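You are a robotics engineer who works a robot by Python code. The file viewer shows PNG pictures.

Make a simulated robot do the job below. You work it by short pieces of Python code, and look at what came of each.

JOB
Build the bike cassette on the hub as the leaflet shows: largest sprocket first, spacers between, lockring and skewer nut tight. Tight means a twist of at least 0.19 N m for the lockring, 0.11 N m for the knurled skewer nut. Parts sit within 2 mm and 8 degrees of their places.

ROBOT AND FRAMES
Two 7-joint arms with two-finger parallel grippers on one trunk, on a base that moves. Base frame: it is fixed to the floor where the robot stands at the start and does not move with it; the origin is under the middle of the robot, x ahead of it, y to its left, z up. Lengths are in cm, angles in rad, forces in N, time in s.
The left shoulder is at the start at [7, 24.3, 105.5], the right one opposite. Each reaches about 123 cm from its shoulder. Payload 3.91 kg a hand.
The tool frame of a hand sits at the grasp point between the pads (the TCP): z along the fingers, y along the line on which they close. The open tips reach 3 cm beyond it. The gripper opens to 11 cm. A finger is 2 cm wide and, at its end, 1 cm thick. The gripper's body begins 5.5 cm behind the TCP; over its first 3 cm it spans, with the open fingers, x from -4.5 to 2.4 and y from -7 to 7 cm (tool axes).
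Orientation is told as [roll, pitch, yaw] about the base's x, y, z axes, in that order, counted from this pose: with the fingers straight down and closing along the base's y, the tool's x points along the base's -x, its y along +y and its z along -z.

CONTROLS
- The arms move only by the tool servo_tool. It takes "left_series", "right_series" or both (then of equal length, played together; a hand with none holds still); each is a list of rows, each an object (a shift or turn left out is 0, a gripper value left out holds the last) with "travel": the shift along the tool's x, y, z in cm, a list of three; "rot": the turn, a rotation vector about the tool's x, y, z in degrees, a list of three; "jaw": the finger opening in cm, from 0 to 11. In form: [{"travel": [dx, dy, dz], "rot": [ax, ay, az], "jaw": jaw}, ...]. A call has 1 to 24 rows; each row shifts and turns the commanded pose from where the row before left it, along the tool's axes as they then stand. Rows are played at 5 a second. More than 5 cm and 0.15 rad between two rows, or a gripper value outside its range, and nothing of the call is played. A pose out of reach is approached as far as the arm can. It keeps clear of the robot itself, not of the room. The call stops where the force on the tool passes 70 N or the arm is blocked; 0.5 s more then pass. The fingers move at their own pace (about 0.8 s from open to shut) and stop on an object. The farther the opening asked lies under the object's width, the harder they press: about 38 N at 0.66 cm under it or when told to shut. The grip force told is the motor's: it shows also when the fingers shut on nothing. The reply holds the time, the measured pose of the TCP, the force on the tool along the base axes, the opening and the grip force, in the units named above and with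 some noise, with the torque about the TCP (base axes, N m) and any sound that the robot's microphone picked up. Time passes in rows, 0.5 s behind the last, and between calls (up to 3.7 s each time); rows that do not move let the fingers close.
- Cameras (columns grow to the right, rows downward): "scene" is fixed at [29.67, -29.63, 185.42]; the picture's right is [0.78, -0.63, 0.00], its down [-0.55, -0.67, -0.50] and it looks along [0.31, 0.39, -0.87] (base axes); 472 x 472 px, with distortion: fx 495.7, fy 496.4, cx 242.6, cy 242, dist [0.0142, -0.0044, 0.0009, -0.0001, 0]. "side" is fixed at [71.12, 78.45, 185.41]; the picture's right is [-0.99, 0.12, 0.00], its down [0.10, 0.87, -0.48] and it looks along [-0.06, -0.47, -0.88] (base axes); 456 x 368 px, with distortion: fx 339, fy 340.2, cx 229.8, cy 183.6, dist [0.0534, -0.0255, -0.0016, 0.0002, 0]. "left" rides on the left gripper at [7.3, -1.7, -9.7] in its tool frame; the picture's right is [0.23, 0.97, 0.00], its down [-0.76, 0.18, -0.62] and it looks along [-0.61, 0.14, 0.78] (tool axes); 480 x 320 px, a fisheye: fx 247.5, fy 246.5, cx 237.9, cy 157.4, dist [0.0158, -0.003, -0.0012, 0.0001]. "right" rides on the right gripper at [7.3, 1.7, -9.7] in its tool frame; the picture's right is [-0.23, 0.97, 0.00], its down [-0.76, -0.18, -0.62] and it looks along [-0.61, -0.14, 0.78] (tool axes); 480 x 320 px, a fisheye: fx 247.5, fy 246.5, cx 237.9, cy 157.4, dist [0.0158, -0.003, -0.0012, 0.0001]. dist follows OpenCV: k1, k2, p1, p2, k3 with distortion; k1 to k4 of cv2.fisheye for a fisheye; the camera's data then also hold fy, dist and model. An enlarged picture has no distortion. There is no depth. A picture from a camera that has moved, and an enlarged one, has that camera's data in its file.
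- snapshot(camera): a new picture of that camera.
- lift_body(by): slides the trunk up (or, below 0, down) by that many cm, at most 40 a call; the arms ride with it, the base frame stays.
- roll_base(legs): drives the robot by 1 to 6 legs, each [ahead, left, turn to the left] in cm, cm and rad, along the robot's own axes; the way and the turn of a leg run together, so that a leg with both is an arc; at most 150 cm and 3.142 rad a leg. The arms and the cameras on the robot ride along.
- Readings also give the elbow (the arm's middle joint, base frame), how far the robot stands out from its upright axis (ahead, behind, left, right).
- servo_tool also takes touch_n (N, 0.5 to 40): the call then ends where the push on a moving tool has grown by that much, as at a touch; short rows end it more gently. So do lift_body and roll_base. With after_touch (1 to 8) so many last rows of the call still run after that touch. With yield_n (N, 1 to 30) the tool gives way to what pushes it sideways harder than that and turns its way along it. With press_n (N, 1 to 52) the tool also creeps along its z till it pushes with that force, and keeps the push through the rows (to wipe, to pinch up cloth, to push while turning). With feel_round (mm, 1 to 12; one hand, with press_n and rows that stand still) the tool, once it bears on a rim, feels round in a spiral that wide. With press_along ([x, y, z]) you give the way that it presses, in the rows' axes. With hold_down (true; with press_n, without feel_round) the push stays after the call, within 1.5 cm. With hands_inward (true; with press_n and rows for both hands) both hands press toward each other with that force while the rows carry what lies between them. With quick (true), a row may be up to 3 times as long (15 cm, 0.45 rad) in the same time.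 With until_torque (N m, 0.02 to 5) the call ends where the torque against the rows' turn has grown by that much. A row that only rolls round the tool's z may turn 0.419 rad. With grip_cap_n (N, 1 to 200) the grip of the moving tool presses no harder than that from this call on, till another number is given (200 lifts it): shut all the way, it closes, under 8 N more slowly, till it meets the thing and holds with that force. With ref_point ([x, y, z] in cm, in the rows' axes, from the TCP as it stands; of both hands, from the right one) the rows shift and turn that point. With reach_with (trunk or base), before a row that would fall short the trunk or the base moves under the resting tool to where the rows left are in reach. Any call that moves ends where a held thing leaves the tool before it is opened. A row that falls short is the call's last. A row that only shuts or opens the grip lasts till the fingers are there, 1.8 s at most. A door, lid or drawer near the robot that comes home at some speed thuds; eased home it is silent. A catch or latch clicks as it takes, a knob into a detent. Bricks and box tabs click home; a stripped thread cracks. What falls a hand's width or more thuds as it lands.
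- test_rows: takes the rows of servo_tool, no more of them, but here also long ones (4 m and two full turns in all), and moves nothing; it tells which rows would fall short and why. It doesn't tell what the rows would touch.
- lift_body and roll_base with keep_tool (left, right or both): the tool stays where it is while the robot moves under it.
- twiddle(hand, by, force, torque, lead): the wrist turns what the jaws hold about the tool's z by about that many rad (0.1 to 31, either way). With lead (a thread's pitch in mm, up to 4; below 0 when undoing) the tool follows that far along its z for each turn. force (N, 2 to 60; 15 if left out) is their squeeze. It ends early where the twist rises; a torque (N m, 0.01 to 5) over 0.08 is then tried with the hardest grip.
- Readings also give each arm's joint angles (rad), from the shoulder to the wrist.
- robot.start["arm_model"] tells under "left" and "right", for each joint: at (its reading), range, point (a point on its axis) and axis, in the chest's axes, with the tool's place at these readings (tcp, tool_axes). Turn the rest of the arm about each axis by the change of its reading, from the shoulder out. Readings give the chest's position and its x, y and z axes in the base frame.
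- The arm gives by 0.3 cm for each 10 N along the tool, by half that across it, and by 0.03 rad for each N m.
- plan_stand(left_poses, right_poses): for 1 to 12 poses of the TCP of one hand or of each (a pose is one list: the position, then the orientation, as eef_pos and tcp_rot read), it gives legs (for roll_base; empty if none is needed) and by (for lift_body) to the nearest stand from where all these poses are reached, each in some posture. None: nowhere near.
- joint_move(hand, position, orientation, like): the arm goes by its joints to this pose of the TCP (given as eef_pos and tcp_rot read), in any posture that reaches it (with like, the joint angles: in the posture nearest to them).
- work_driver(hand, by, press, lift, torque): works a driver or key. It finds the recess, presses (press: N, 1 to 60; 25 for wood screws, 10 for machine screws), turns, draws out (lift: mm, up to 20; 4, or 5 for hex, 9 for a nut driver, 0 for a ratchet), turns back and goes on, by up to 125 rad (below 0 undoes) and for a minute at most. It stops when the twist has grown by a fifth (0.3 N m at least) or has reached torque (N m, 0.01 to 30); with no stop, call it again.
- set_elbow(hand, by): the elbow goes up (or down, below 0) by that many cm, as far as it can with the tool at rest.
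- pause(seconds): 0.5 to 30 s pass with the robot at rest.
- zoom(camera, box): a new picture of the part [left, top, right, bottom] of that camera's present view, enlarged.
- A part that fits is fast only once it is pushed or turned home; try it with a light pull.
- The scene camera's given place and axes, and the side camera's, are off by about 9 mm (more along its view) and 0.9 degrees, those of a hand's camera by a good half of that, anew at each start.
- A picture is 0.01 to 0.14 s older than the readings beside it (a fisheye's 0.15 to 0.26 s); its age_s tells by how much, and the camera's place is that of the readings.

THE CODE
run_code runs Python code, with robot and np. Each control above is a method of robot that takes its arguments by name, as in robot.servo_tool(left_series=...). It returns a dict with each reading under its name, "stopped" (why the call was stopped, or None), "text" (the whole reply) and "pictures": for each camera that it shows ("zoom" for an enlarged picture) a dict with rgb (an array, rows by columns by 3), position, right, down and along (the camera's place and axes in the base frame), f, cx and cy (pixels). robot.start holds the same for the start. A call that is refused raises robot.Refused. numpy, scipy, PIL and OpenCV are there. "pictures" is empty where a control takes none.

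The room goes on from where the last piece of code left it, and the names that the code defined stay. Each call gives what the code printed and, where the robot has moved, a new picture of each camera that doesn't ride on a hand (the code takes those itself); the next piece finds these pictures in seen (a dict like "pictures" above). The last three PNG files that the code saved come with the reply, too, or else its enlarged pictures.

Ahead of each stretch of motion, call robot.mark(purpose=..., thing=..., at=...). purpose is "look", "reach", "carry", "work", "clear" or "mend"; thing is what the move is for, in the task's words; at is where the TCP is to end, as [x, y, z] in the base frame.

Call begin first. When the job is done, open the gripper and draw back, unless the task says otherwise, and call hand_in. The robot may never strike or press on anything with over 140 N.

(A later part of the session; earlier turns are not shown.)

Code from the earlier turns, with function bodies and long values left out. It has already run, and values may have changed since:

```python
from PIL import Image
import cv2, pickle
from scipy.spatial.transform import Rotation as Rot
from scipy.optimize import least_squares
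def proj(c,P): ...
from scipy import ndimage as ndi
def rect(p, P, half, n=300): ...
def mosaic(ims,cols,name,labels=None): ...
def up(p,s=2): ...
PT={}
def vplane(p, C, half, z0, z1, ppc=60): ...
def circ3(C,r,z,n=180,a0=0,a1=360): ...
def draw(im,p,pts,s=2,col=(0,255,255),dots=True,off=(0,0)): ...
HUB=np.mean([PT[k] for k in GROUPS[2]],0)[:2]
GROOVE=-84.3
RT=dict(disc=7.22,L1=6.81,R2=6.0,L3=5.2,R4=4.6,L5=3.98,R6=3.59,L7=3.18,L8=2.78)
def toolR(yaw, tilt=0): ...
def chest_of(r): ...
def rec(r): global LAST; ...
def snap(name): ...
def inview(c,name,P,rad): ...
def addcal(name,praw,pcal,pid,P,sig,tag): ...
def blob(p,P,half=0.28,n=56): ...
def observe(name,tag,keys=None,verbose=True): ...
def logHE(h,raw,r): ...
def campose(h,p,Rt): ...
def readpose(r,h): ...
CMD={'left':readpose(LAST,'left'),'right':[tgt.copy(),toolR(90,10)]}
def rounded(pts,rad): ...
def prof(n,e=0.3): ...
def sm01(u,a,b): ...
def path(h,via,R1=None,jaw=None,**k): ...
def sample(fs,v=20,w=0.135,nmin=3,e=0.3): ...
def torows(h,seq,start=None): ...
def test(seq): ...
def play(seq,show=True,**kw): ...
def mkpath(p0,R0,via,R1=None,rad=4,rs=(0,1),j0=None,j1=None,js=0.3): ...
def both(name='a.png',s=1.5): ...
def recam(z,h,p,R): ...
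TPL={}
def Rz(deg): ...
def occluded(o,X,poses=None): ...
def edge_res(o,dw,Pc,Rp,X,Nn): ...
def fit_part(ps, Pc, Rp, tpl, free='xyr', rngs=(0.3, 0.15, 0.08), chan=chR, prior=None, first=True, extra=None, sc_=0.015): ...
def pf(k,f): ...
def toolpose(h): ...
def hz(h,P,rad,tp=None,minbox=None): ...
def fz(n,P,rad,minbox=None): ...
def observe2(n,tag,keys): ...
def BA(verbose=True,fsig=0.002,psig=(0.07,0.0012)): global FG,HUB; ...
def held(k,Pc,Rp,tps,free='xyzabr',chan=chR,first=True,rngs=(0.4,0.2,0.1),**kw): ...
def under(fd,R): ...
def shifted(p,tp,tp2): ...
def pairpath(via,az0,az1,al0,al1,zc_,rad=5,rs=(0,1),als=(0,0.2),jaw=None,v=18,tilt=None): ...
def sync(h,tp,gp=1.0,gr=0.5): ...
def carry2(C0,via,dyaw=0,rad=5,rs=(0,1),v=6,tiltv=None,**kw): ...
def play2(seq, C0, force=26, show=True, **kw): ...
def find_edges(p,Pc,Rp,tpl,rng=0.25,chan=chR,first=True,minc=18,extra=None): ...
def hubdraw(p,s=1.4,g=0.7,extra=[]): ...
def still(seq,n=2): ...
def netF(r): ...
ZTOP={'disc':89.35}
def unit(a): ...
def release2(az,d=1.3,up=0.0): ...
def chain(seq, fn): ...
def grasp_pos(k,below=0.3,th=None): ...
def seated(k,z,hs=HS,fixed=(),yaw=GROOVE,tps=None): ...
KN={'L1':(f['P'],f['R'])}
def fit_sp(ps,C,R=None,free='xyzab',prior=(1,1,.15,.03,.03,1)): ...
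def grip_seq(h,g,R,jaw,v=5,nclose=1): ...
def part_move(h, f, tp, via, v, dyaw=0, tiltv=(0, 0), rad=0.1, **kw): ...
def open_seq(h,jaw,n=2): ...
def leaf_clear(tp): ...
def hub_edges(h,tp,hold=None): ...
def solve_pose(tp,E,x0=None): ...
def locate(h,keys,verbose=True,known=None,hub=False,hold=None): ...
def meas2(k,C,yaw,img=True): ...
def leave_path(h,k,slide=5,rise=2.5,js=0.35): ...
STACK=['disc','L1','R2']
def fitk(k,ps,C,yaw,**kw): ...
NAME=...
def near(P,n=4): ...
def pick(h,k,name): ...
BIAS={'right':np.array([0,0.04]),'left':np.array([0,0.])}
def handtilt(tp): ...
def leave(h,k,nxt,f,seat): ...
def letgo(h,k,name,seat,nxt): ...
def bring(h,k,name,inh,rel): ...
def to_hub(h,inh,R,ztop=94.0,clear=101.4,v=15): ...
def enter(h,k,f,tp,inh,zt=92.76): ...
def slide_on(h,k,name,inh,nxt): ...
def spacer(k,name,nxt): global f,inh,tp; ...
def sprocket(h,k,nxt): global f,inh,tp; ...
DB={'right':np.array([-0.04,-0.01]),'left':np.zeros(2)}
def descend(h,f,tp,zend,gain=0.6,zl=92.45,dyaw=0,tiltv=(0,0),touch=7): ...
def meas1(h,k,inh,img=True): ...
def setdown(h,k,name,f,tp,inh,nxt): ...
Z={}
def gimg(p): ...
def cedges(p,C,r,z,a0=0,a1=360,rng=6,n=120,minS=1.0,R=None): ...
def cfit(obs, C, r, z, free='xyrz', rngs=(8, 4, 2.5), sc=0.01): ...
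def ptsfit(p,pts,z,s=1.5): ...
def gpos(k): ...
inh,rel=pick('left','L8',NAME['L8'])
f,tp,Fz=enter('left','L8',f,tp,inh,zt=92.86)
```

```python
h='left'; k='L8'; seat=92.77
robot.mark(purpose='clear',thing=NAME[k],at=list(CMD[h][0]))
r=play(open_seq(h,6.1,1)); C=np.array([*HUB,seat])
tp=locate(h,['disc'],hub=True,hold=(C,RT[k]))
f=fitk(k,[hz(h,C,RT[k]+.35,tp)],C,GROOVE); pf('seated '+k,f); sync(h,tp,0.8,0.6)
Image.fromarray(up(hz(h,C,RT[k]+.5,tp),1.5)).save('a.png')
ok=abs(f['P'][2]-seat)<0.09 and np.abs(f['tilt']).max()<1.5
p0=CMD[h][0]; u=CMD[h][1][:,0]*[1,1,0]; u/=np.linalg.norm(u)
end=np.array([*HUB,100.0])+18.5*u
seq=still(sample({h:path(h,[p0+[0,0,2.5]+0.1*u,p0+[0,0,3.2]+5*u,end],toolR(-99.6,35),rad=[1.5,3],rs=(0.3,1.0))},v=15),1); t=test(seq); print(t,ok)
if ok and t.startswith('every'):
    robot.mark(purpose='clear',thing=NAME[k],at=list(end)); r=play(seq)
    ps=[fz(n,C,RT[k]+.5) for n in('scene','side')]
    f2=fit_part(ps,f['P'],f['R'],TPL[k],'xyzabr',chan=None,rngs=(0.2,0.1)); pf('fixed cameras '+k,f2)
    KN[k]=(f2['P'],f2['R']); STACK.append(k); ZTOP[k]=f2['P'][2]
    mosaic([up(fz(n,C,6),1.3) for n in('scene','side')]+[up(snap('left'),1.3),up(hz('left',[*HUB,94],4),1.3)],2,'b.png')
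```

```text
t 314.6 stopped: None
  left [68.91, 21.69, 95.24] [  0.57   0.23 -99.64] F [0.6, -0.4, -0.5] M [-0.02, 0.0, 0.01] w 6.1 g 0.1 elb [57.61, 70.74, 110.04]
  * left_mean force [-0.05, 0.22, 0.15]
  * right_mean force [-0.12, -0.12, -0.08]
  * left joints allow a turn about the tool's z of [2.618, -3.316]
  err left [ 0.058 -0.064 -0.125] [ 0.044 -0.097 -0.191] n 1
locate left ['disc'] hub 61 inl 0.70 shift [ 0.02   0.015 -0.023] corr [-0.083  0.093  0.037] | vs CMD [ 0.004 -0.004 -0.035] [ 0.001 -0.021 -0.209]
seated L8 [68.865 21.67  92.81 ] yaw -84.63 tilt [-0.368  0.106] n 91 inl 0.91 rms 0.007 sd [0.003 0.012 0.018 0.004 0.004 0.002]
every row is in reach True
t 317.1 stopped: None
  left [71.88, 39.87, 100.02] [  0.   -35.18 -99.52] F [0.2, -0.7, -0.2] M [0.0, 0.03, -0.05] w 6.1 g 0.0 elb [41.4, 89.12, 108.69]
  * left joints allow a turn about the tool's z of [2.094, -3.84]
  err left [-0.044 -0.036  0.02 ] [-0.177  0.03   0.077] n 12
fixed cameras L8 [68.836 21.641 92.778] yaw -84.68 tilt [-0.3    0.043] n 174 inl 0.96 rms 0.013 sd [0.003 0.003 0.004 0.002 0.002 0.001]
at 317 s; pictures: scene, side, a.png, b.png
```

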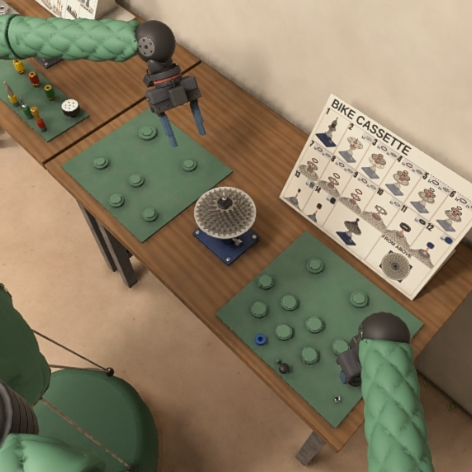

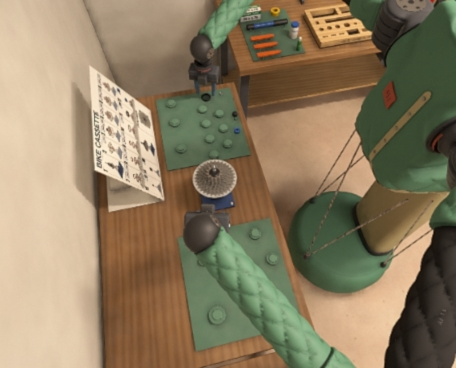

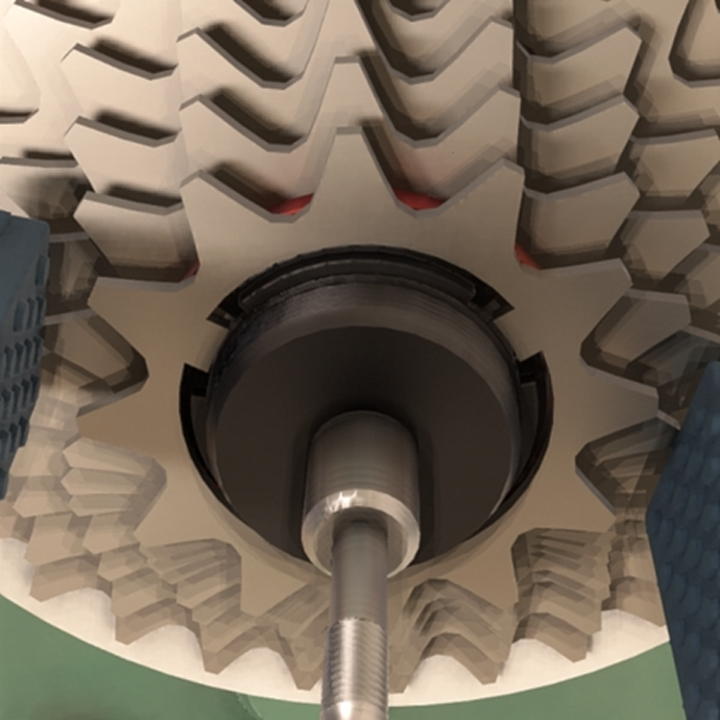

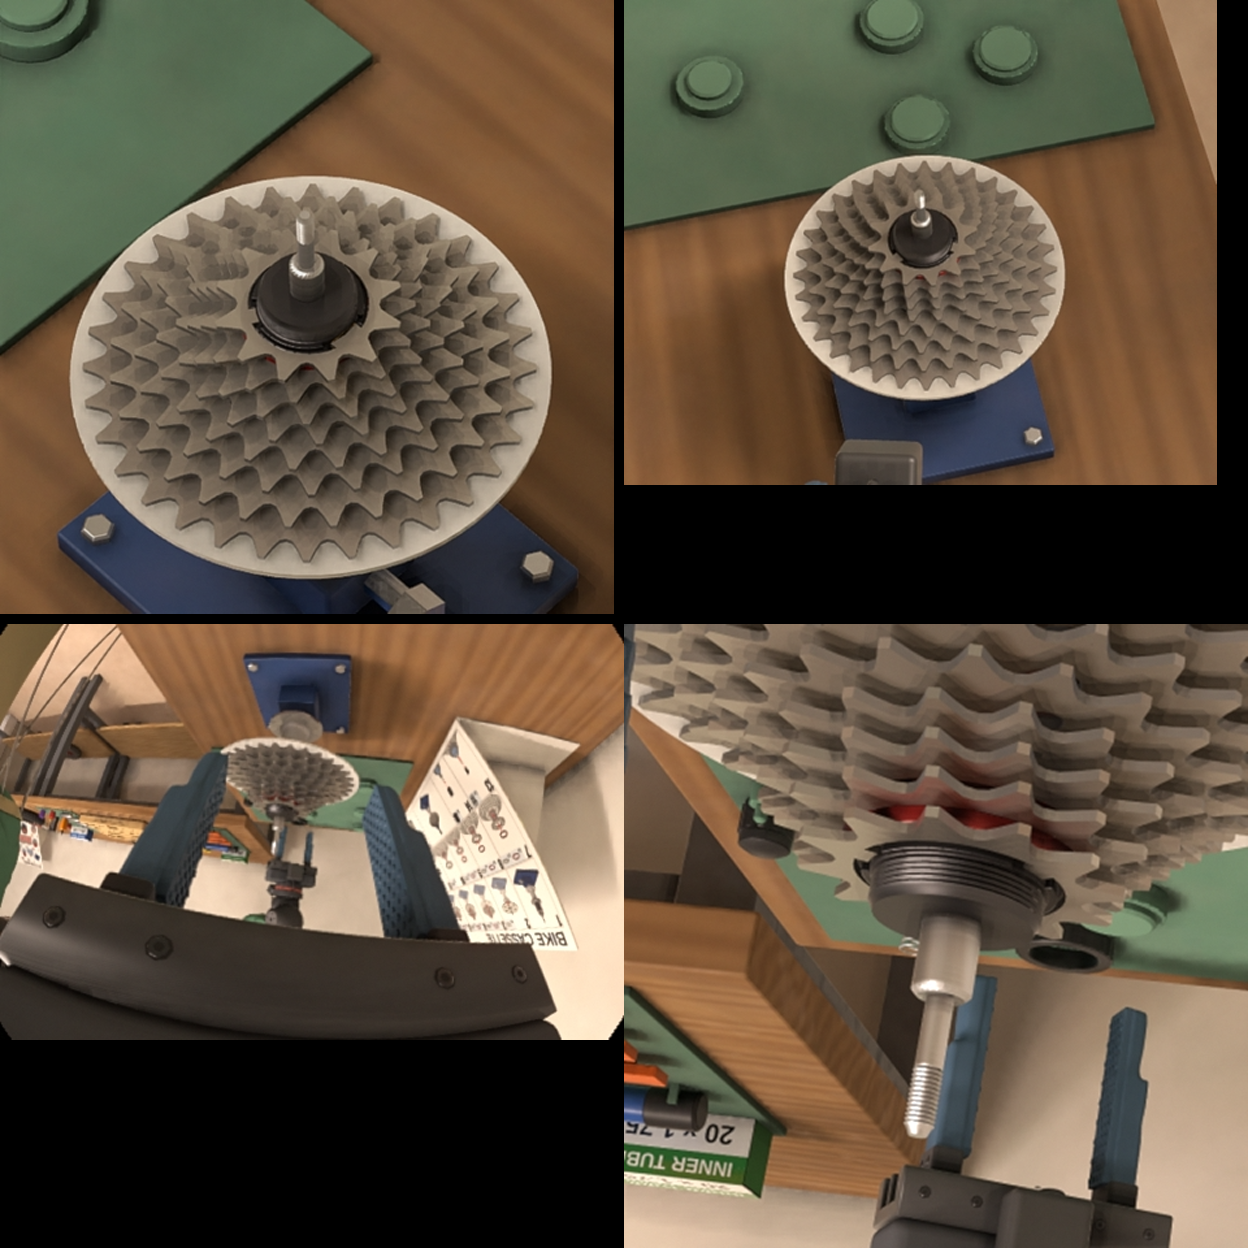

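```python
def gam(im,g=0.7): return np.clip(255*(im/255.)**g,0,255).astype(np.uint8)
tpR=toolpose('right'); print(tpR[0]-CMD['right'][0])
pl=hz('right',PT['lock'],2.5,tpR); Z['lock','r2']=pl
ps=hz('right',[61.6,-24.3,79.2],1.5,tpR); Z['spring','r2']=ps
Z['spring','scene']=fz('scene',[61.6,-24.3,79.2],2); Z['spring','side']=fz('side',[61.6,-24.3,79.2],2); Z['lock','side']=fz('side',PT['lock'],2.5)
tpL=toolpose('left'); q=hz('left',[*HUB,94.5],2.8,tpL); Z['hub','l']=q
mosaic([gam(up(pl,1.5)),gam(up(ps,1.5)),gam(up(Z['spring','scene'],1.5)),gam(up(Z['lock','side'],1.5))],2,'a.png')
mosaic([gam(vplane(q,HUB,3,91.5,97.6,120)),hubdraw(q,1.5)],2,'b.png')
```

```text
[ 0.022  0.045 -0.027]
at 317 s; pictures: a.png, b.png
```

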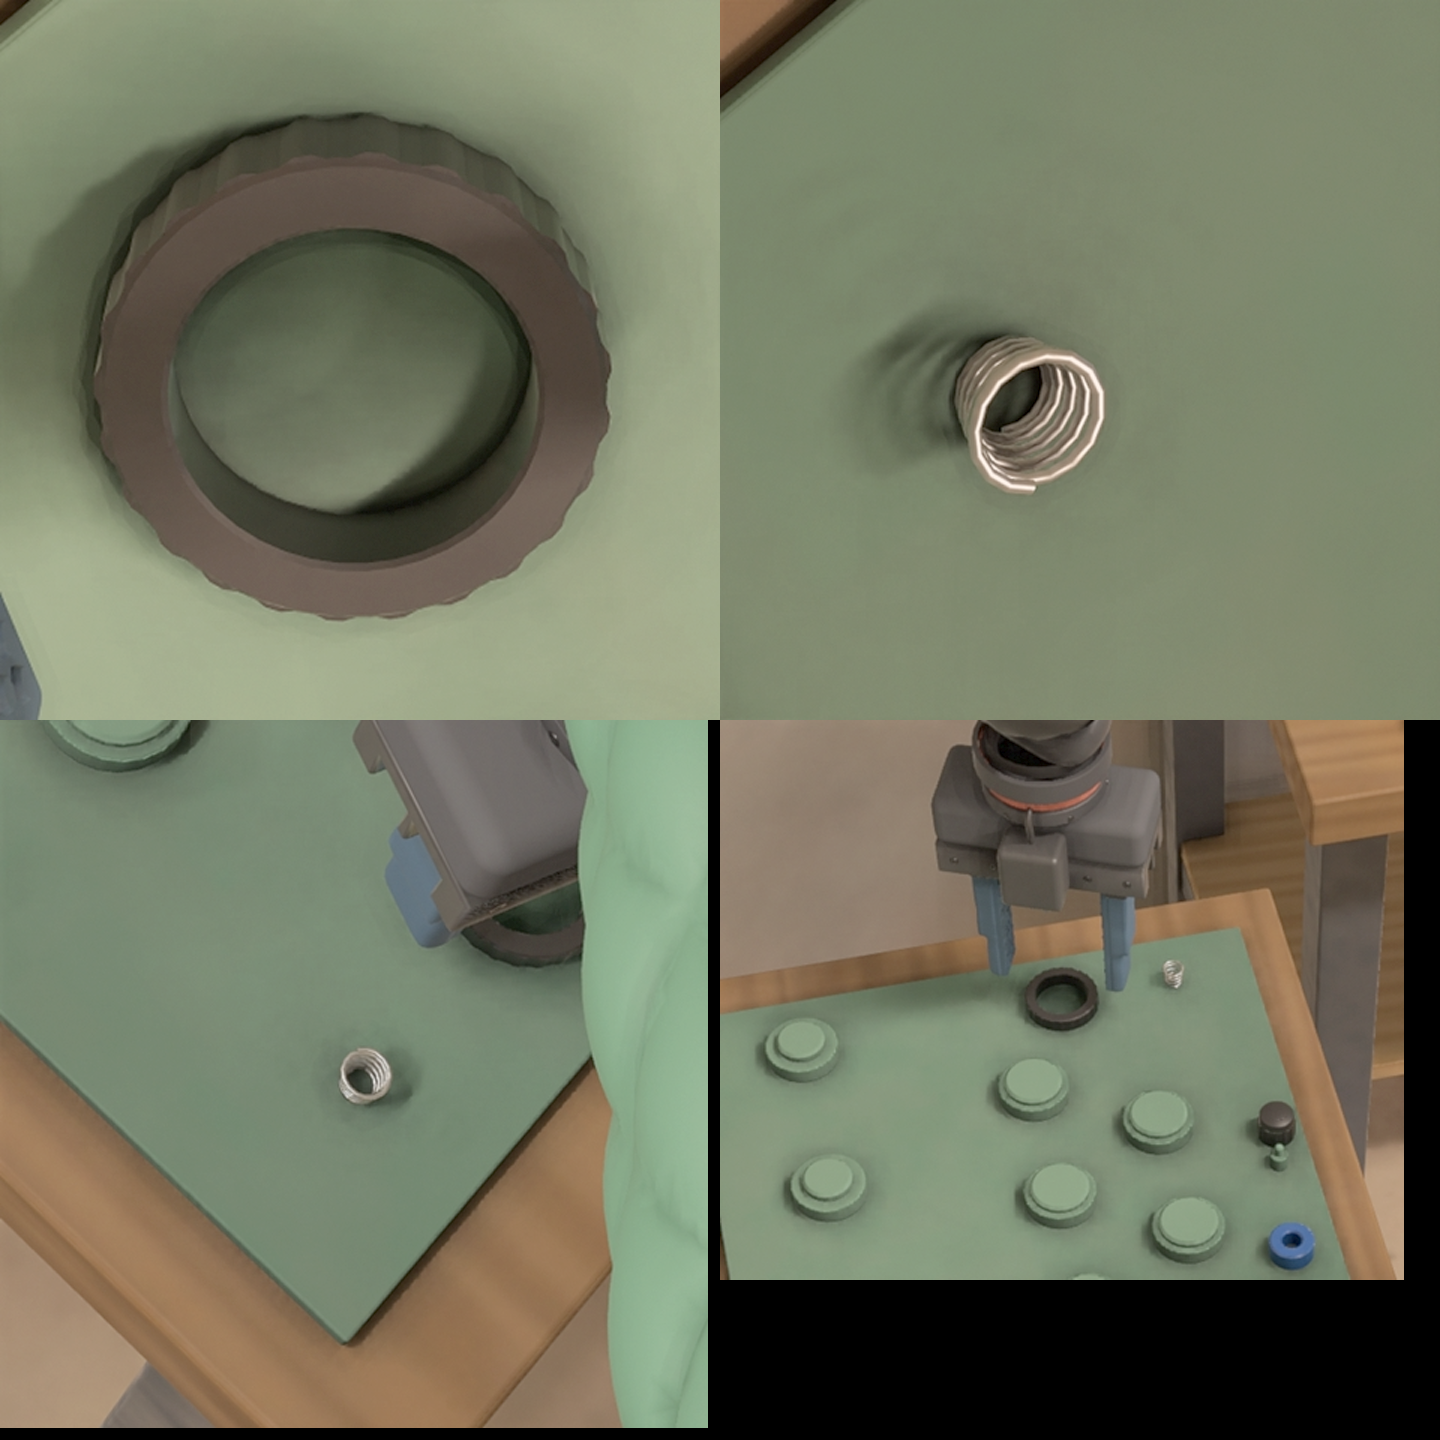

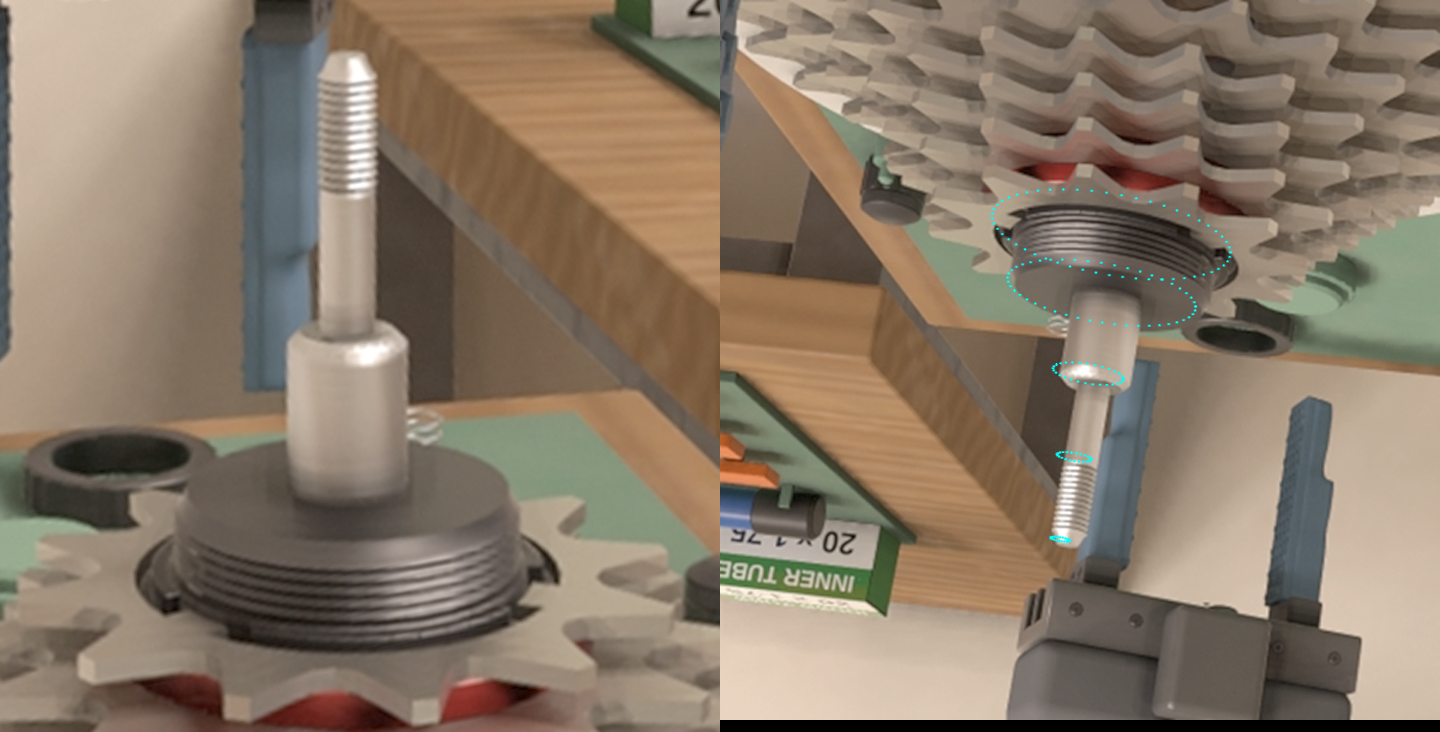

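```python
p1,p2=Z['lock','r1'],Z['lock','r2']
inner=[(360,228),(280,240),(205,290),(166,380),(190,480),(265,552),(355,571),(450,548),(520,480),(546,390),(520,305),(450,246)]
print(ptsfit(p2,inner,79.3))
bot=[(178,380),(205,450),(270,500),(345,514),(430,497),(495,450),(530,380)]
print(ptsfit(p2,bot,78.5))
x,n,inl=cfit([(p2,0,360)],(68.09,-23.62),1.55,79.3,'xyr',rngs=(8,3,2)); print(x,n,inl)
x,n,inl=cfit([(p1,0,360),(p2,0,360)],x[:2],x[2],79.3,'xyrz',rngs=(4,3,2)); print(x,n,inl)
xl=x
ims=[]
for p in(p1,p2):
    im=np.ascontiguousarray(gam(up(p,1.5)))
    draw(im,p,circ3(x[:2],x[2],x[3],60),1.5); draw(im,p,circ3(x[:2],1.49,x[3]-0.8,60),1.5,(255,0,0)); draw(im,p,circ3(x[:2],2.1,x[3]-0.8,60),1.5,(255,255,0)); draw(im,p,circ3(x[:2],2.1,x[3]-0.05,60),1.5,(255,255,0)); ims.append(im)
ims.append(cv2.resize(gam(rect(p2,[*x[:2],x[3]-0.05],2.4,600)),(720,720)))
p=Z['lock','side']; im=np.ascontiguousarray(gam(up(p,5))); draw(im,p,circ3(x[:2],x[2],x[3],40),5); draw(im,p,circ3(x[:2],2.1,x[3]-0.8,60),5,(255,255,0)); u,v=(proj(p,[[*x[:2],79]])[0]*5).astype(int); ims.append(im[v-300:v+300,u-300:u+300])
mosaic(ims,2,'a.png')
```

```text
(array([ 68.194, -23.507,   1.545]), array([-0.02 , -0.005,  0.007, -0.003, -0.015,  0.023,  0.007, -0.001, -0.029, -0.003,  0.025,  0.016]))
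(array([ 68.213, -23.548,   1.505]), array([-0.027,  0.025,  0.024, -0.014, -0.02 , -0.002,  0.015]))
[ 68.176 -23.531   1.513  79.3  ] 119 1.0
[ 68.179 -23.572   1.489  79.362] 235 0.9446808510638298
at 317 s; pictures: a.png
```

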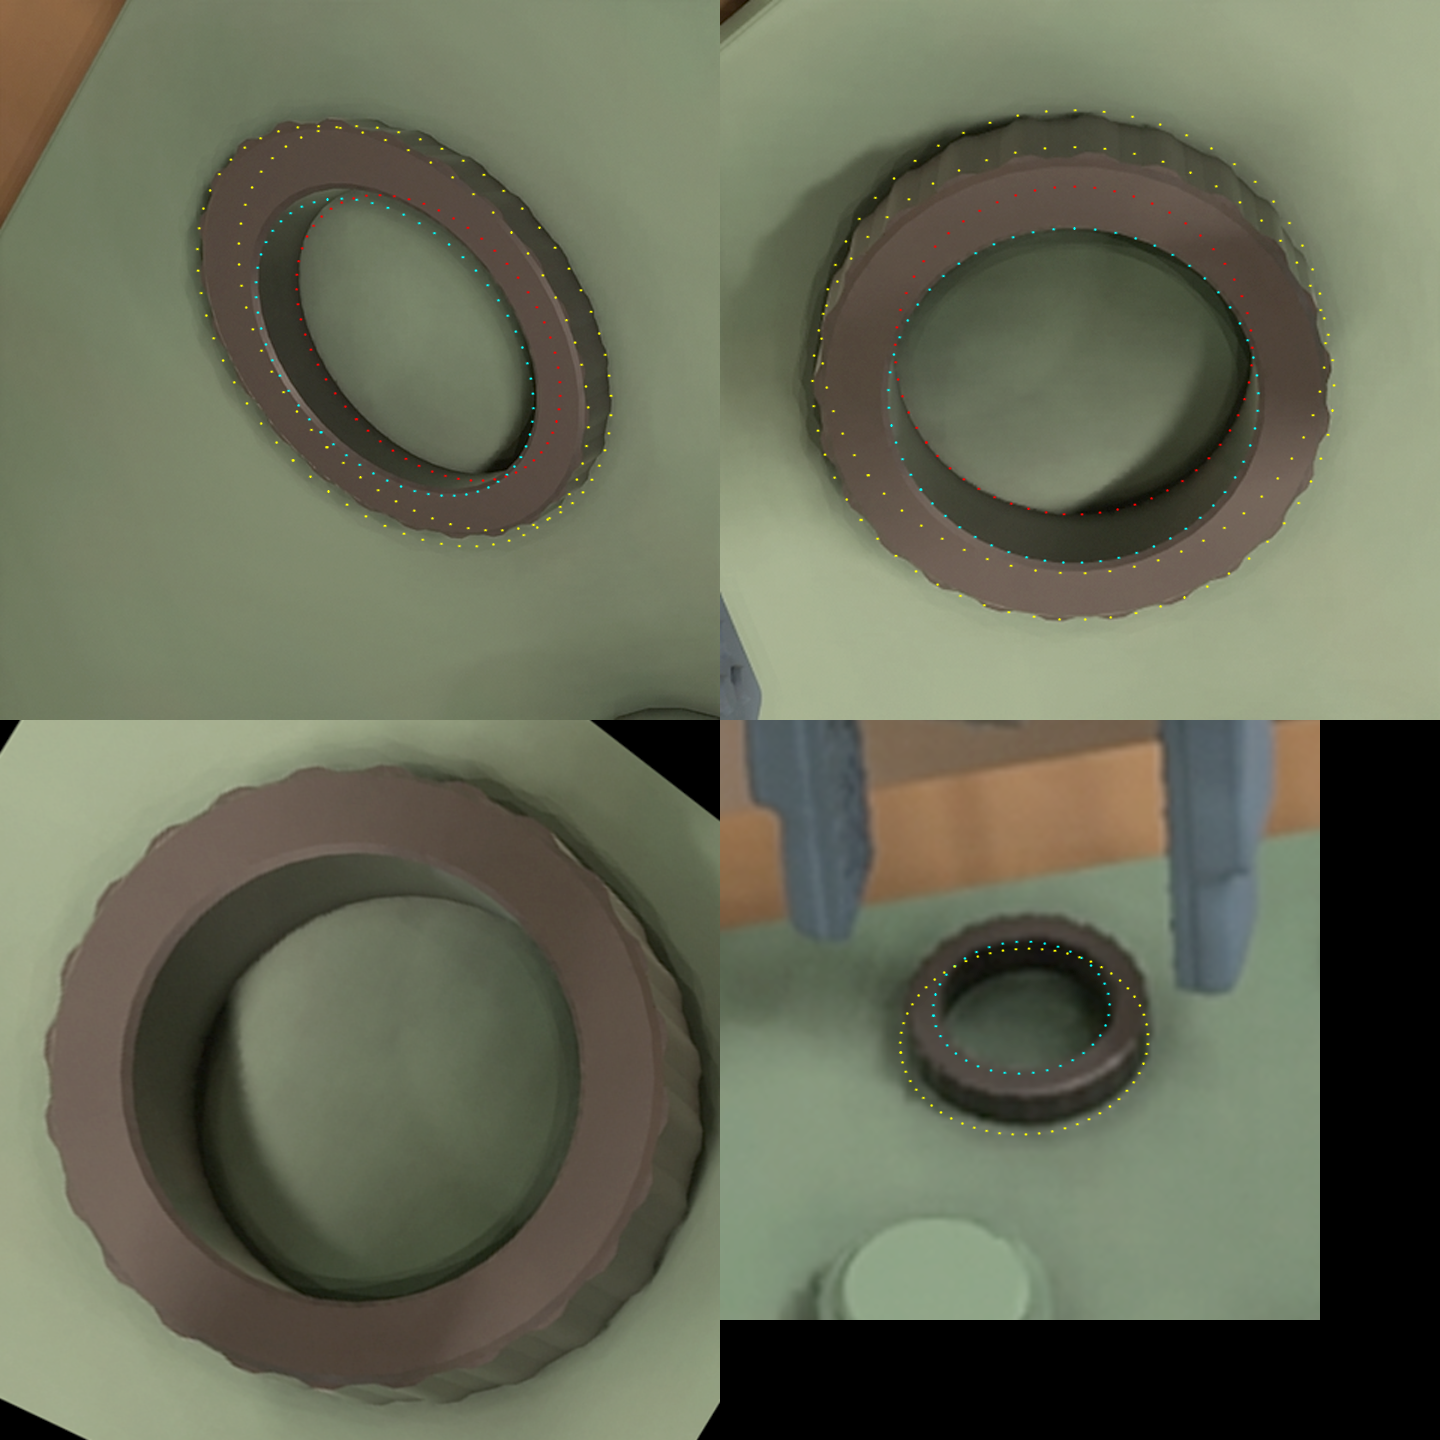

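```python
h='right'; PT['lock']=np.array([68.18,-23.57,79.4]); sync(h,tpR,1,0.6)
g=np.array([68.18,-23.57,81.87])
robot.mark(purpose='reach',thing='lockring',at=list(g))
r=play(grip_seq(h,g,toolR(72),3.6))
def fit_ring(ps,C,r0=1.49,free='xyz'):
    x,n,inl=cfit([(p,0,360) for p in ps],C[:2],r0,C[2],'xy',rngs=(12,6),sc=0.03)
    x,n,inl=cfit([(p,0,360) for p in ps],x[:2],r0,C[2],free,rngs=(4,3,2)); return np.array([x[0],x[1],x[3]]),n,inl
tp=toolpose(h); p=hz(h,PT['lock'],2.5,tp); C,n,inl=fit_ring([p],np.array([68.18,-23.57,79.36])); inh=tp[1].T@(C-tp[0]); print(C,n,inl,'in tool',inh)
im=np.ascontiguousarray(gam(up(p,1.5))); draw(im,p,circ3(C,1.49,C[2],60),1.5); draw(im,p,circ3(C,1.49,C[2]-0.78,60),1.5,(255,0,0)); Image.fromarray(im).save('a.png')
```

```text
t 319.1 stopped: None
  right [68.05, -23.54, 81.8] [-0.11  0.17 72.19] F [0.1, -0.3, 0.0] M [-0.02, -0.01, -0.01] w 3.97 g 21.6 elb [30.95, -52.42, 120.14]
  * left_mean force [-0.03, 0.03, 0.77]
  * right_mean force [-0.22, 0.06, -0.21]
  * right joints allow a turn about the tool's z of [3.491, -2.443]
  err right [-0.13  0.03 -0.07] [-0.199 -0.056  0.193] n 6
[ 68.084 -23.584  79.352] 120 1.0 in tool [-0.019 -0.009  2.489]
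at 319 s; pictures: scene, side, a.png
```

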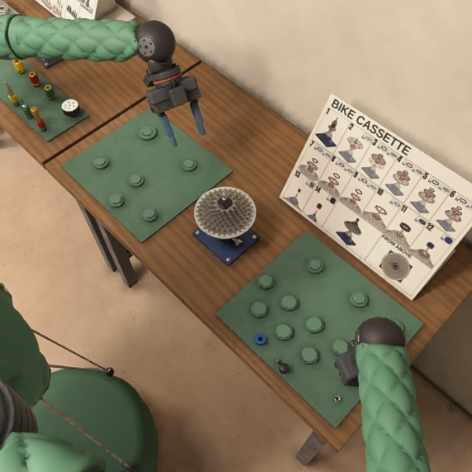

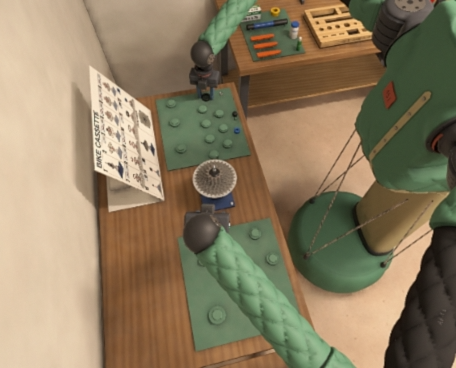

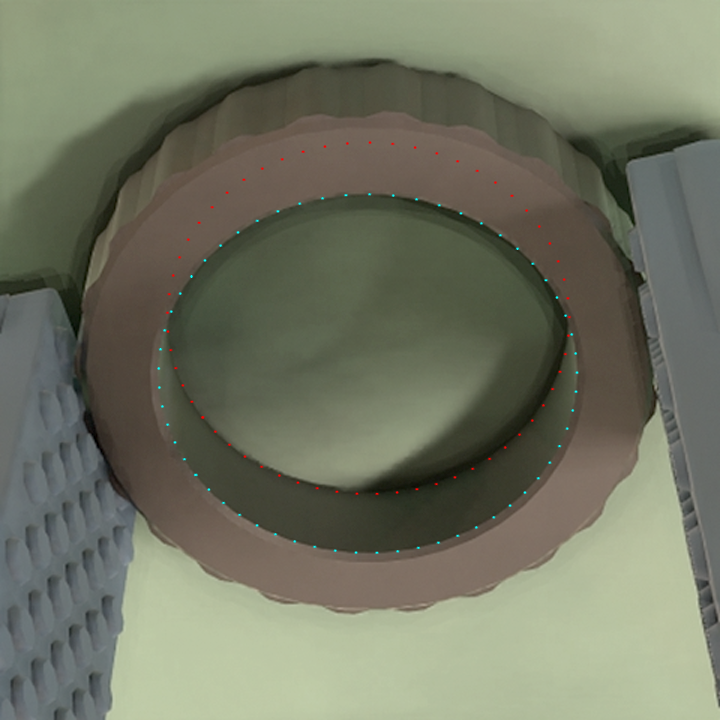

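```python
R=toolR(72); seq=to_hub(h,inh,R,94.75); t=test(seq); assert t.startswith('every'),t
robot.mark(purpose='carry',thing='lockring',at=list(seq[h][-1][0]))
r=play(seq)
def measring(img=True):
    tp=toolpose(h); C=tp[0]+tp[1]@inh
    tp=locate(h,['disc','L8'],hub=True,hold=(C,2.15)); C=tp[0]+tp[1]@inh
    p=hz(h,C,2.5,tp); C2,n,inl=fit_ring([p],C); print('ring',C2,'off',C2[:2]-HUB,n,inl,'in tool',tp[1].T@(C2-tp[0]),'handtilt',handtilt(tp))
    q=leftview([*HUB,95],3)
    if img:
        im=hubdraw(p,1.5,extra=[circ3(C2,1.49,C2[2],60),circ3(C2,1.49,C2[2]-.78,60)])
        mosaic([im,sideim(q,3,92,97.8)],2,'a.png')
    return C2,tp
LOFF=np.array([0.,0.])
def leftview(P,rad):
    q=hz('left',P,rad,tpL); d=np.array([*HUB,95])-q['position']; d[2]=0; d/=np.linalg.norm(d); rr=np.array([d[1],-d[0],0])
    q['position']=q['position']+LOFF[0]*rr+[0,0,LOFF[1]]; return q
def sideim(q,half,z0,z1,ppc=120):
    im=np.ascontiguousarray(gam(vplane(q,HUB,half,z0,z1,ppc)))
    for z in np.arange(np.ceil(z0*2)/2,z1,0.5):
        v=int(round((z1-z)*ppc)); cv2.line(im,(0,v),(25,v),(0,255,255),1); cv2.putText(im,'%.1f'%z,(28,v+4),cv2.FONT_HERSHEY_SIMPLEX,0.4,(0,255,255),1)
    u=int(half*ppc)
    for v in range(0,im.shape[0],12): im[v:v+2,u]=(255,0,0)
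    return im
LOFF=np.array([(360-348)/120,97.08-(97.6-55/120)])
C,tp=measring()
```

```text
t 326.0 stopped: None
  right [68.9, 21.65, 97.19] [-0.29 -0.11 71.91] F [0.6, -0.2, -0.4] M [0.03, -0.03, 0.0] w 3.97 g 21.9 elb [58.9, -27.28, 124.36]
  * left_mean force [0.18, -0.09, 0.08]
  * right_mean force [-0.19, -0.27, -0.24]
  * right joints allow a turn about the tool's z of [2.793, -3.142]
  err right [ 0.066  0.002 -0.049] [ 0.02  -0.308 -0.094] n 28
locate right ['disc', 'L8'] hub 66 inl 0.74 shift [ 0.012 -0.008 -0.01 ] corr [-0.094 -0.02   0.041] | vs CMD [-0.033 -0.009 -0.03 ] [-0.026 -0.224 -0.078]
ring [68.809 21.632 94.776] off [-0.039 -0.031] 118 1.0 in tool [ 0.007 -0.001  2.434] handtilt [-0.026 -0.224]
at 326 s; pictures: scene, side, a.png
```

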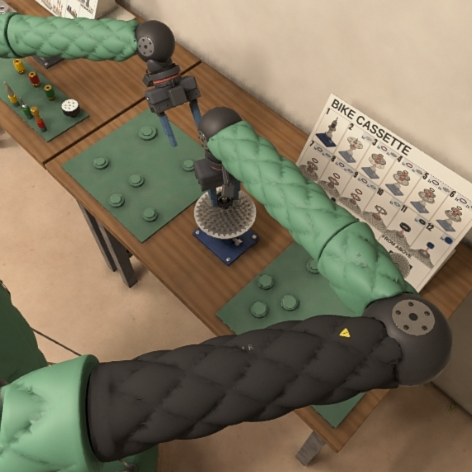

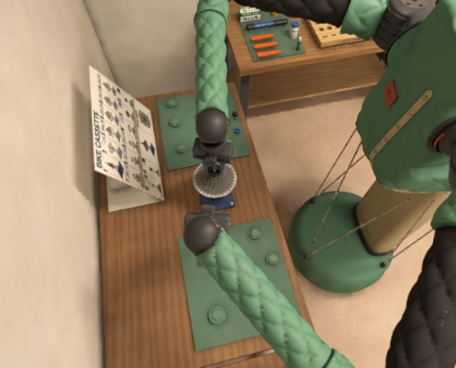

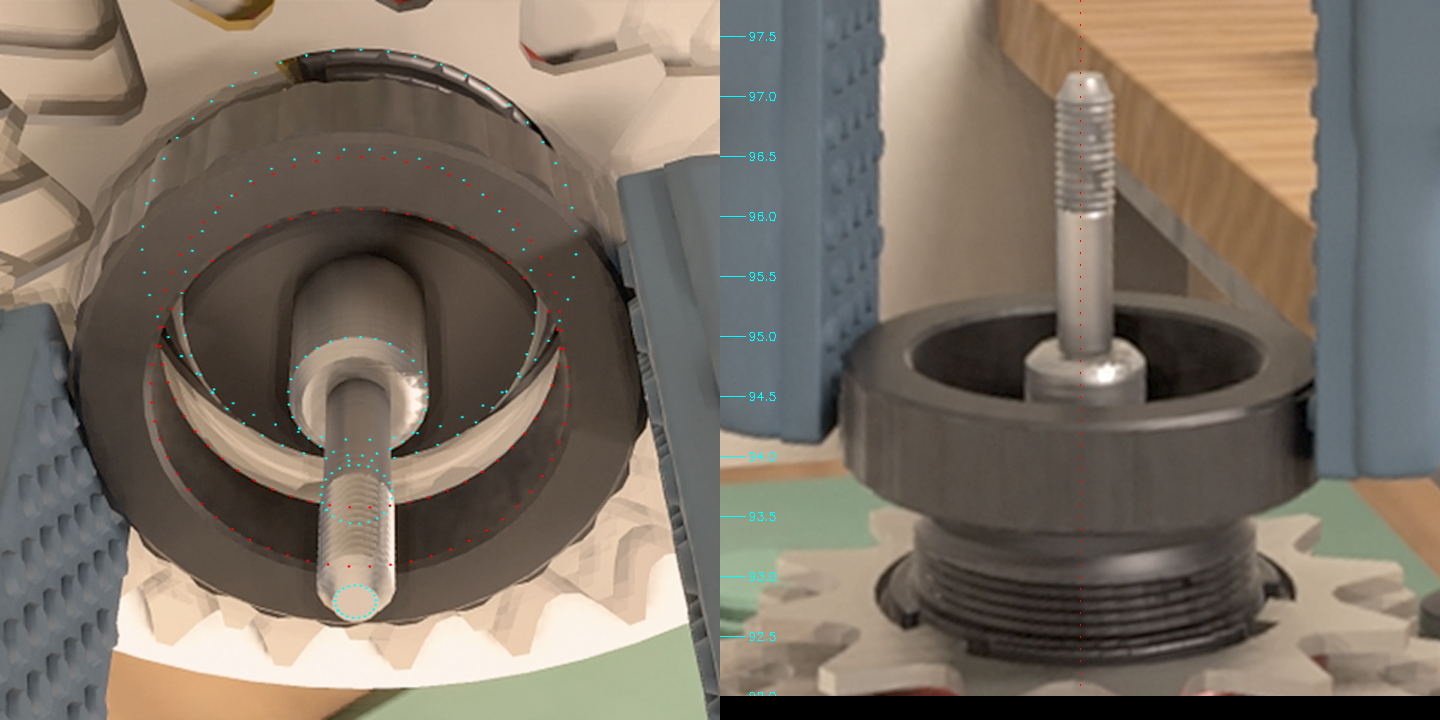

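```python
inh=np.array([0.0,0.0,2.45]); sync(h,tp,1,0); p,R=CMD[h]; d=np.r_[0.7*(HUB-C[:2]),0]; print(DB,BIAS)
Q=Rot.from_rotvec(np.radians([*(-0.6*handtilt(tp)),0])).as_matrix()
dz=[-0.1,-0.28,-0.45]+list(np.arange(-0.57,-1.25,-0.11))
robot.mark(purpose='carry',thing='lockring',at=[*HUB,p[2]-0.8])
r=play({h:[(C+d+Q@(p-C)+[0,0,z],Q@R,None) for z in dz]},touch_n=4)
C,tp=measring()
```

```text
{'right': array([-0.04, -0.01]), 'left': array([0., 0.])} {'right': array([0., 0.]), 'left': array([0., 0.])}
t 327.5 stopped: stopped in row 5 (right hand): the force on the tool changed by as much as was asked; the commanded pose now lies on the row's line, as far along as the tool got
  right [68.83, 21.64, 96.57] [-0.11 -0.06 71.91] F [1.0, 2.0, 0.5] M [0.06, 0.08, 0.01] w 3.93 g 21.0 elb [59.34, -27.16, 124.29]
  * right joints allow a turn about the tool's z of [2.793, -3.142]
  * stopped in row 5 (right hand) the force on the tool changed by as much as was asked; the commanded pose now lies on the row's line, as far along as the tool got
  err right [0. 0. 0.] [0. 0. 0.] n 10
locate right ['disc', 'L8'] hub 53 inl 0.64 shift [ 0.007 -0.04  -0.066] corr [-0.036 -0.053  0.027] | vs CMD [-0.006  0.029  0.047] [ 0.067 -0.021 -0.008]
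ring [68.81  21.613 94.145] off [-0.038 -0.05 ] 118 1.0 in tool [0.063 0.001 2.472] handtilt [ 0.086 -0.148]
at 327 s; pictures: scene, side, a.png
```

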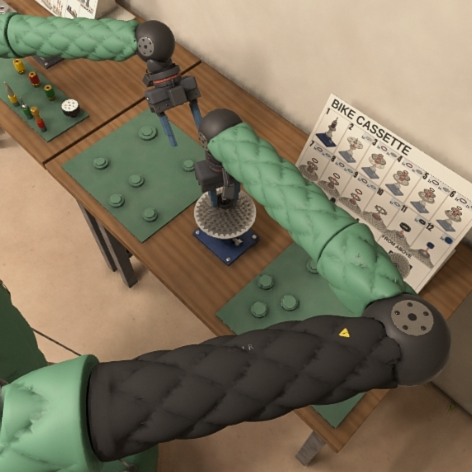

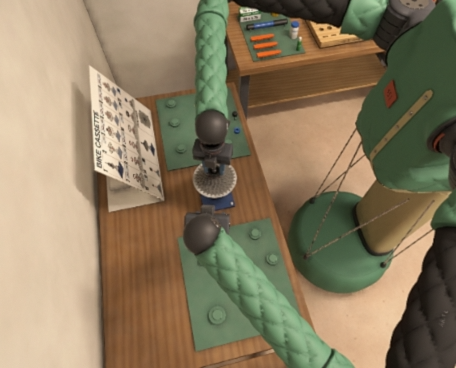

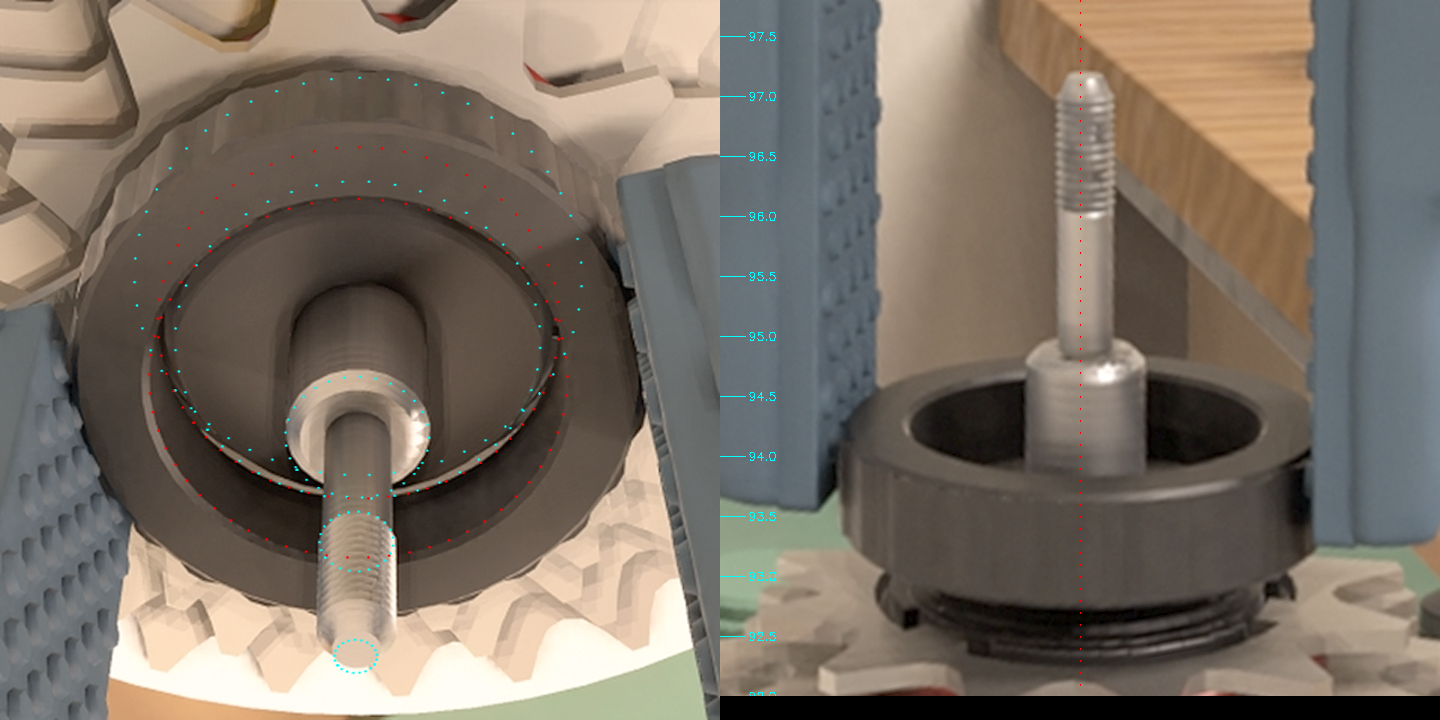

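```python
def ring3(C,ab,r,dz,n=120,a0=0,a1=360):
    R=Rot.from_rotvec(np.radians([ab[0],ab[1],0])).as_matrix(); return np.array(C)+circ3((0,0),r,dz,n,a0,a1)@R.T
def gedges(p,X,X2,rng,minS=1.0):
    n=len(X); uv=proj(p,X); t=proj(p,X2)-uv; t/=np.linalg.norm(t,axis=1)[:,None]; nn=np.c_[t[:,1],-t[:,0]]
    s=np.arange(-rng,rng+.01,0.25); Q=uv[:,None]+s[None,:,None]*nn[:,None]; G=gimg(p)
    v=np.stack([ndi.map_coordinates(G[...,c],[Q[...,1],Q[...,0]],order=1,mode='nearest') for c in range(3)],-1)
    g=np.linalg.norm(ndi.gaussian_filter1d(v,2,axis=1,order=1),axis=2)*4; i=g.argmax(1); ok=(i>0)&(i<len(s)-1)&(g.max(1)>minS)
    return uv,nn,s[i],ok
def revfit(obs,x0,free=(0,1,2,3,4),rngs=(6,3,2),prior=(.3,.3,.3,10,10),minS=1.0):
    # obs: (picture, r, dz, a0, a1); x = x,y,z,tilt a,b (deg)
    x=np.array(x0,float); x00=x.copy(); free=list(free)
    for rng in rngs:
        E=[]
        for p,r_,dz,a0,a1 in obs:
            n=max(12,int((a1-a0)/3)); uv,nn,s,ok=gedges(p,ring3(x[:3],x[3:],r_,dz,n,a0,a1),ring3(x[:3],x[3:],r_,dz,n,a0+.5,a1+.5),rng,minS)
            E.append((p,r_,dz,a0,a1,n,uv+s[:,None]*nn,nn,ok))
        def res(y):
            w=x.copy(); w[free]=y
            return np.concatenate([np.sum((proj(p,ring3(w[:3],w[3:],r_,dz,n,a0,a1))-q)*nn,1)[ok] for p,r_,dz,a0,a1,n,q,nn,ok in E]+[((w-x00)/np.array(prior))[free]])
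        s_=least_squares(res,x[free],loss='cauchy',f_scale=0.6); x[free]=s_.x
    e=s_.fun[:-len(free)]; return x,len(e),float(np.mean(np.abs(e)<1)),np.sqrt(np.diag(np.linalg.inv(s_.jac.T@s_.jac)))*0.6
p=hz(h,C,2.5,tp); q=leftview([*HUB,94],2.6)
x,n,inl,sd=revfit([(p,1.49,0,0,360)],[*C,0,0]); print(x,n,inl,sd)
x2,n,inl,sd=revfit([(p,1.49,0,0,360),(p,1.49,-0.77,200,310)],x); print(x2,n,inl,sd)
im=np.ascontiguousarray(gam(up(p,1.5),0.6)); 
for r_,dz in[(1.49,0),(1.49,-.77),(2.05,-.77)]: draw(im,p,ring3(x[:3],x[3:],r_,dz,60),1.5)
mosaic([im,gam(sideim(q,2.6,92,95,140),0.7)],2,'a.png')
r=rec(robot.pause(seconds=0.5)) if False else None
```

```text
[68.824 21.631 94.094  1.195 -0.558] 120 0.9 [0.005 0.008 0.015 0.173 0.207]
[68.823 21.63  94.095  1.21  -0.518] 121 0.8925619834710744 [0.005 0.007 0.014 0.178 0.207]
at 327 s; pictures: a.png
```

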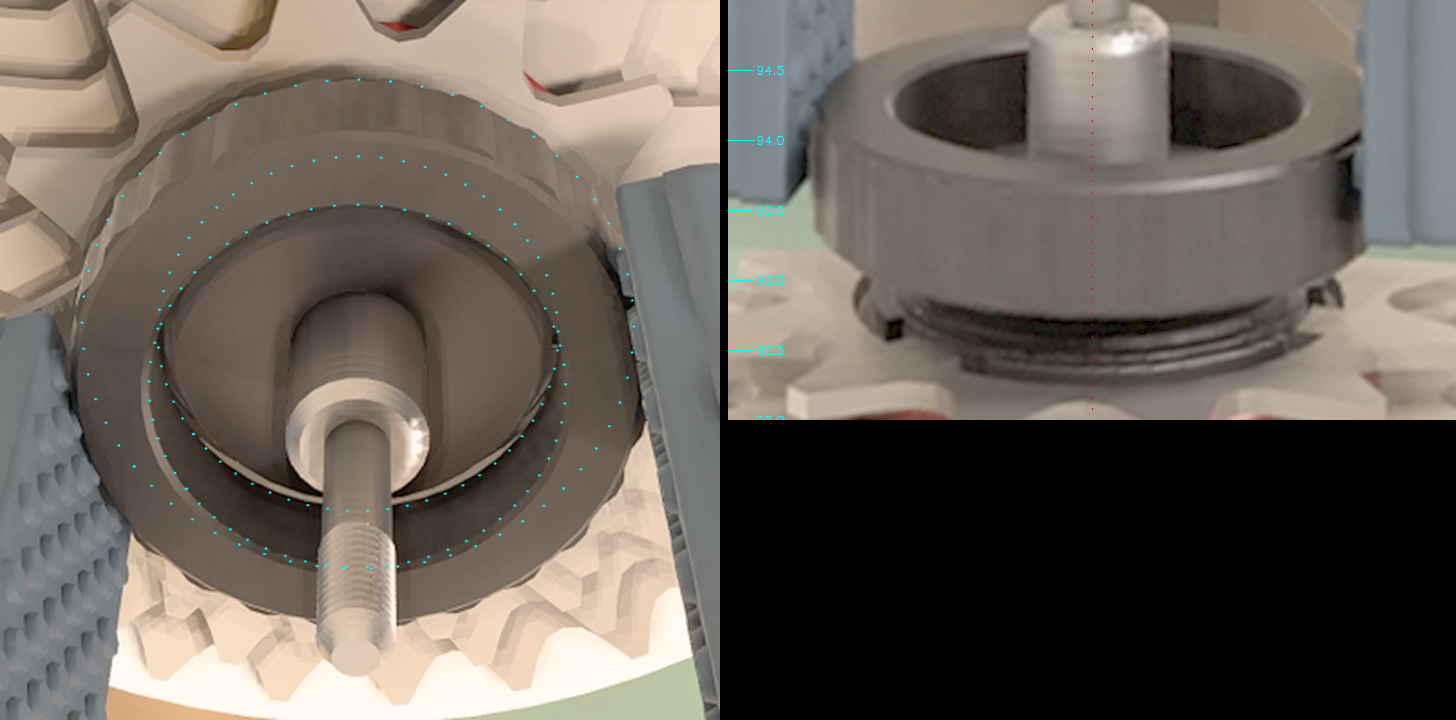

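```python
robot.mark(purpose='work',thing='lockring',at=[*HUB,96.45])
p,R=CMD[h]; d=np.array([0.02,0.05,0])
r=play({h:[(p+d,R,None)]*6},press_n=4); CMD[h]=readpose(r,h); print(r['text'][:600])
C,tp=measring()
p=hz(h,C,2.5,tp); x,n,inl,sd=revfit([(p,1.49,0,0,360)],[*C,0,0]); print(x,x[:2]-HUB,n,inl,sd)
```

```text
t 328.8 stopped: None
  right [68.84, 21.64, 96.57] [ 0.    0.11 72.02] F [1.3, -2.1, 4.1] M [-0.02, 0.05, 0.05] w 3.93 g 20.8 elb [58.85, -27.22, 123.94]
  * left_mean force [0.18, -0.02, 0.11]
  * right_mean force [0.71, -2.22, 4.01]
  * right joints allow a turn about the tool's z of [2.793, -3.142]
  err right [-0.01 -0.05  0.  ] [-0.128  0.162  0.115] n 6
time: 328.8
left_eef_pos: [71.86, 40.06, 99.88]
left_tcp_rot: [0.001, -0.616, -1.738]
left_wrist_force: [-0.2, -0.9, 0.4]
left_mean force: [0.18, -0.02, 0.11]
left_moment: [0.02, -0.01, 0.03]
left_width: 6.1
left_grip_force: 0.0
left_joint angles: [1.079, 0.965, -1.105, 2.007, 1.77, -1.288, -0.81]
left_elbow: [40.95, 89.12, 109.15]
right_eef_pos: [68.84, 21.64, 96.57]
right_tcp_rot: [0.0, 0.002, 1.257]
right_wrist_force: [1.3, -2.1, 4.1]
right_mean force: [0.71, -2.22, 4.01]
right_moment: [-0.02, 0.05, 0.05]
right_width: 3.93
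right_grip_force: 20.8
right_joint angles: [1.595, 0.552, -1.742, 2.
locate right ['disc'] hub 54 inl 0.76 shift [ 0.01  -0.048 -0.062] corr [-0.048 -0.044 -0.053] | vs CMD [-0.013  0.024  0.058] [ 0.162 -0.008 -0.023]
ring [68.806 21.607 94.157] off [-0.042 -0.056] 118 1.0 in tool [0.063 0.001 2.471] handtilt [0.053 0.028]
[68.821 21.627 94.101  1.208 -0.615] [-0.027 -0.036] 120 0.9416666666666667 [0.005 0.008 0.016 0.182 0.222]
at 329 s; pictures: scene, side, a.png
```

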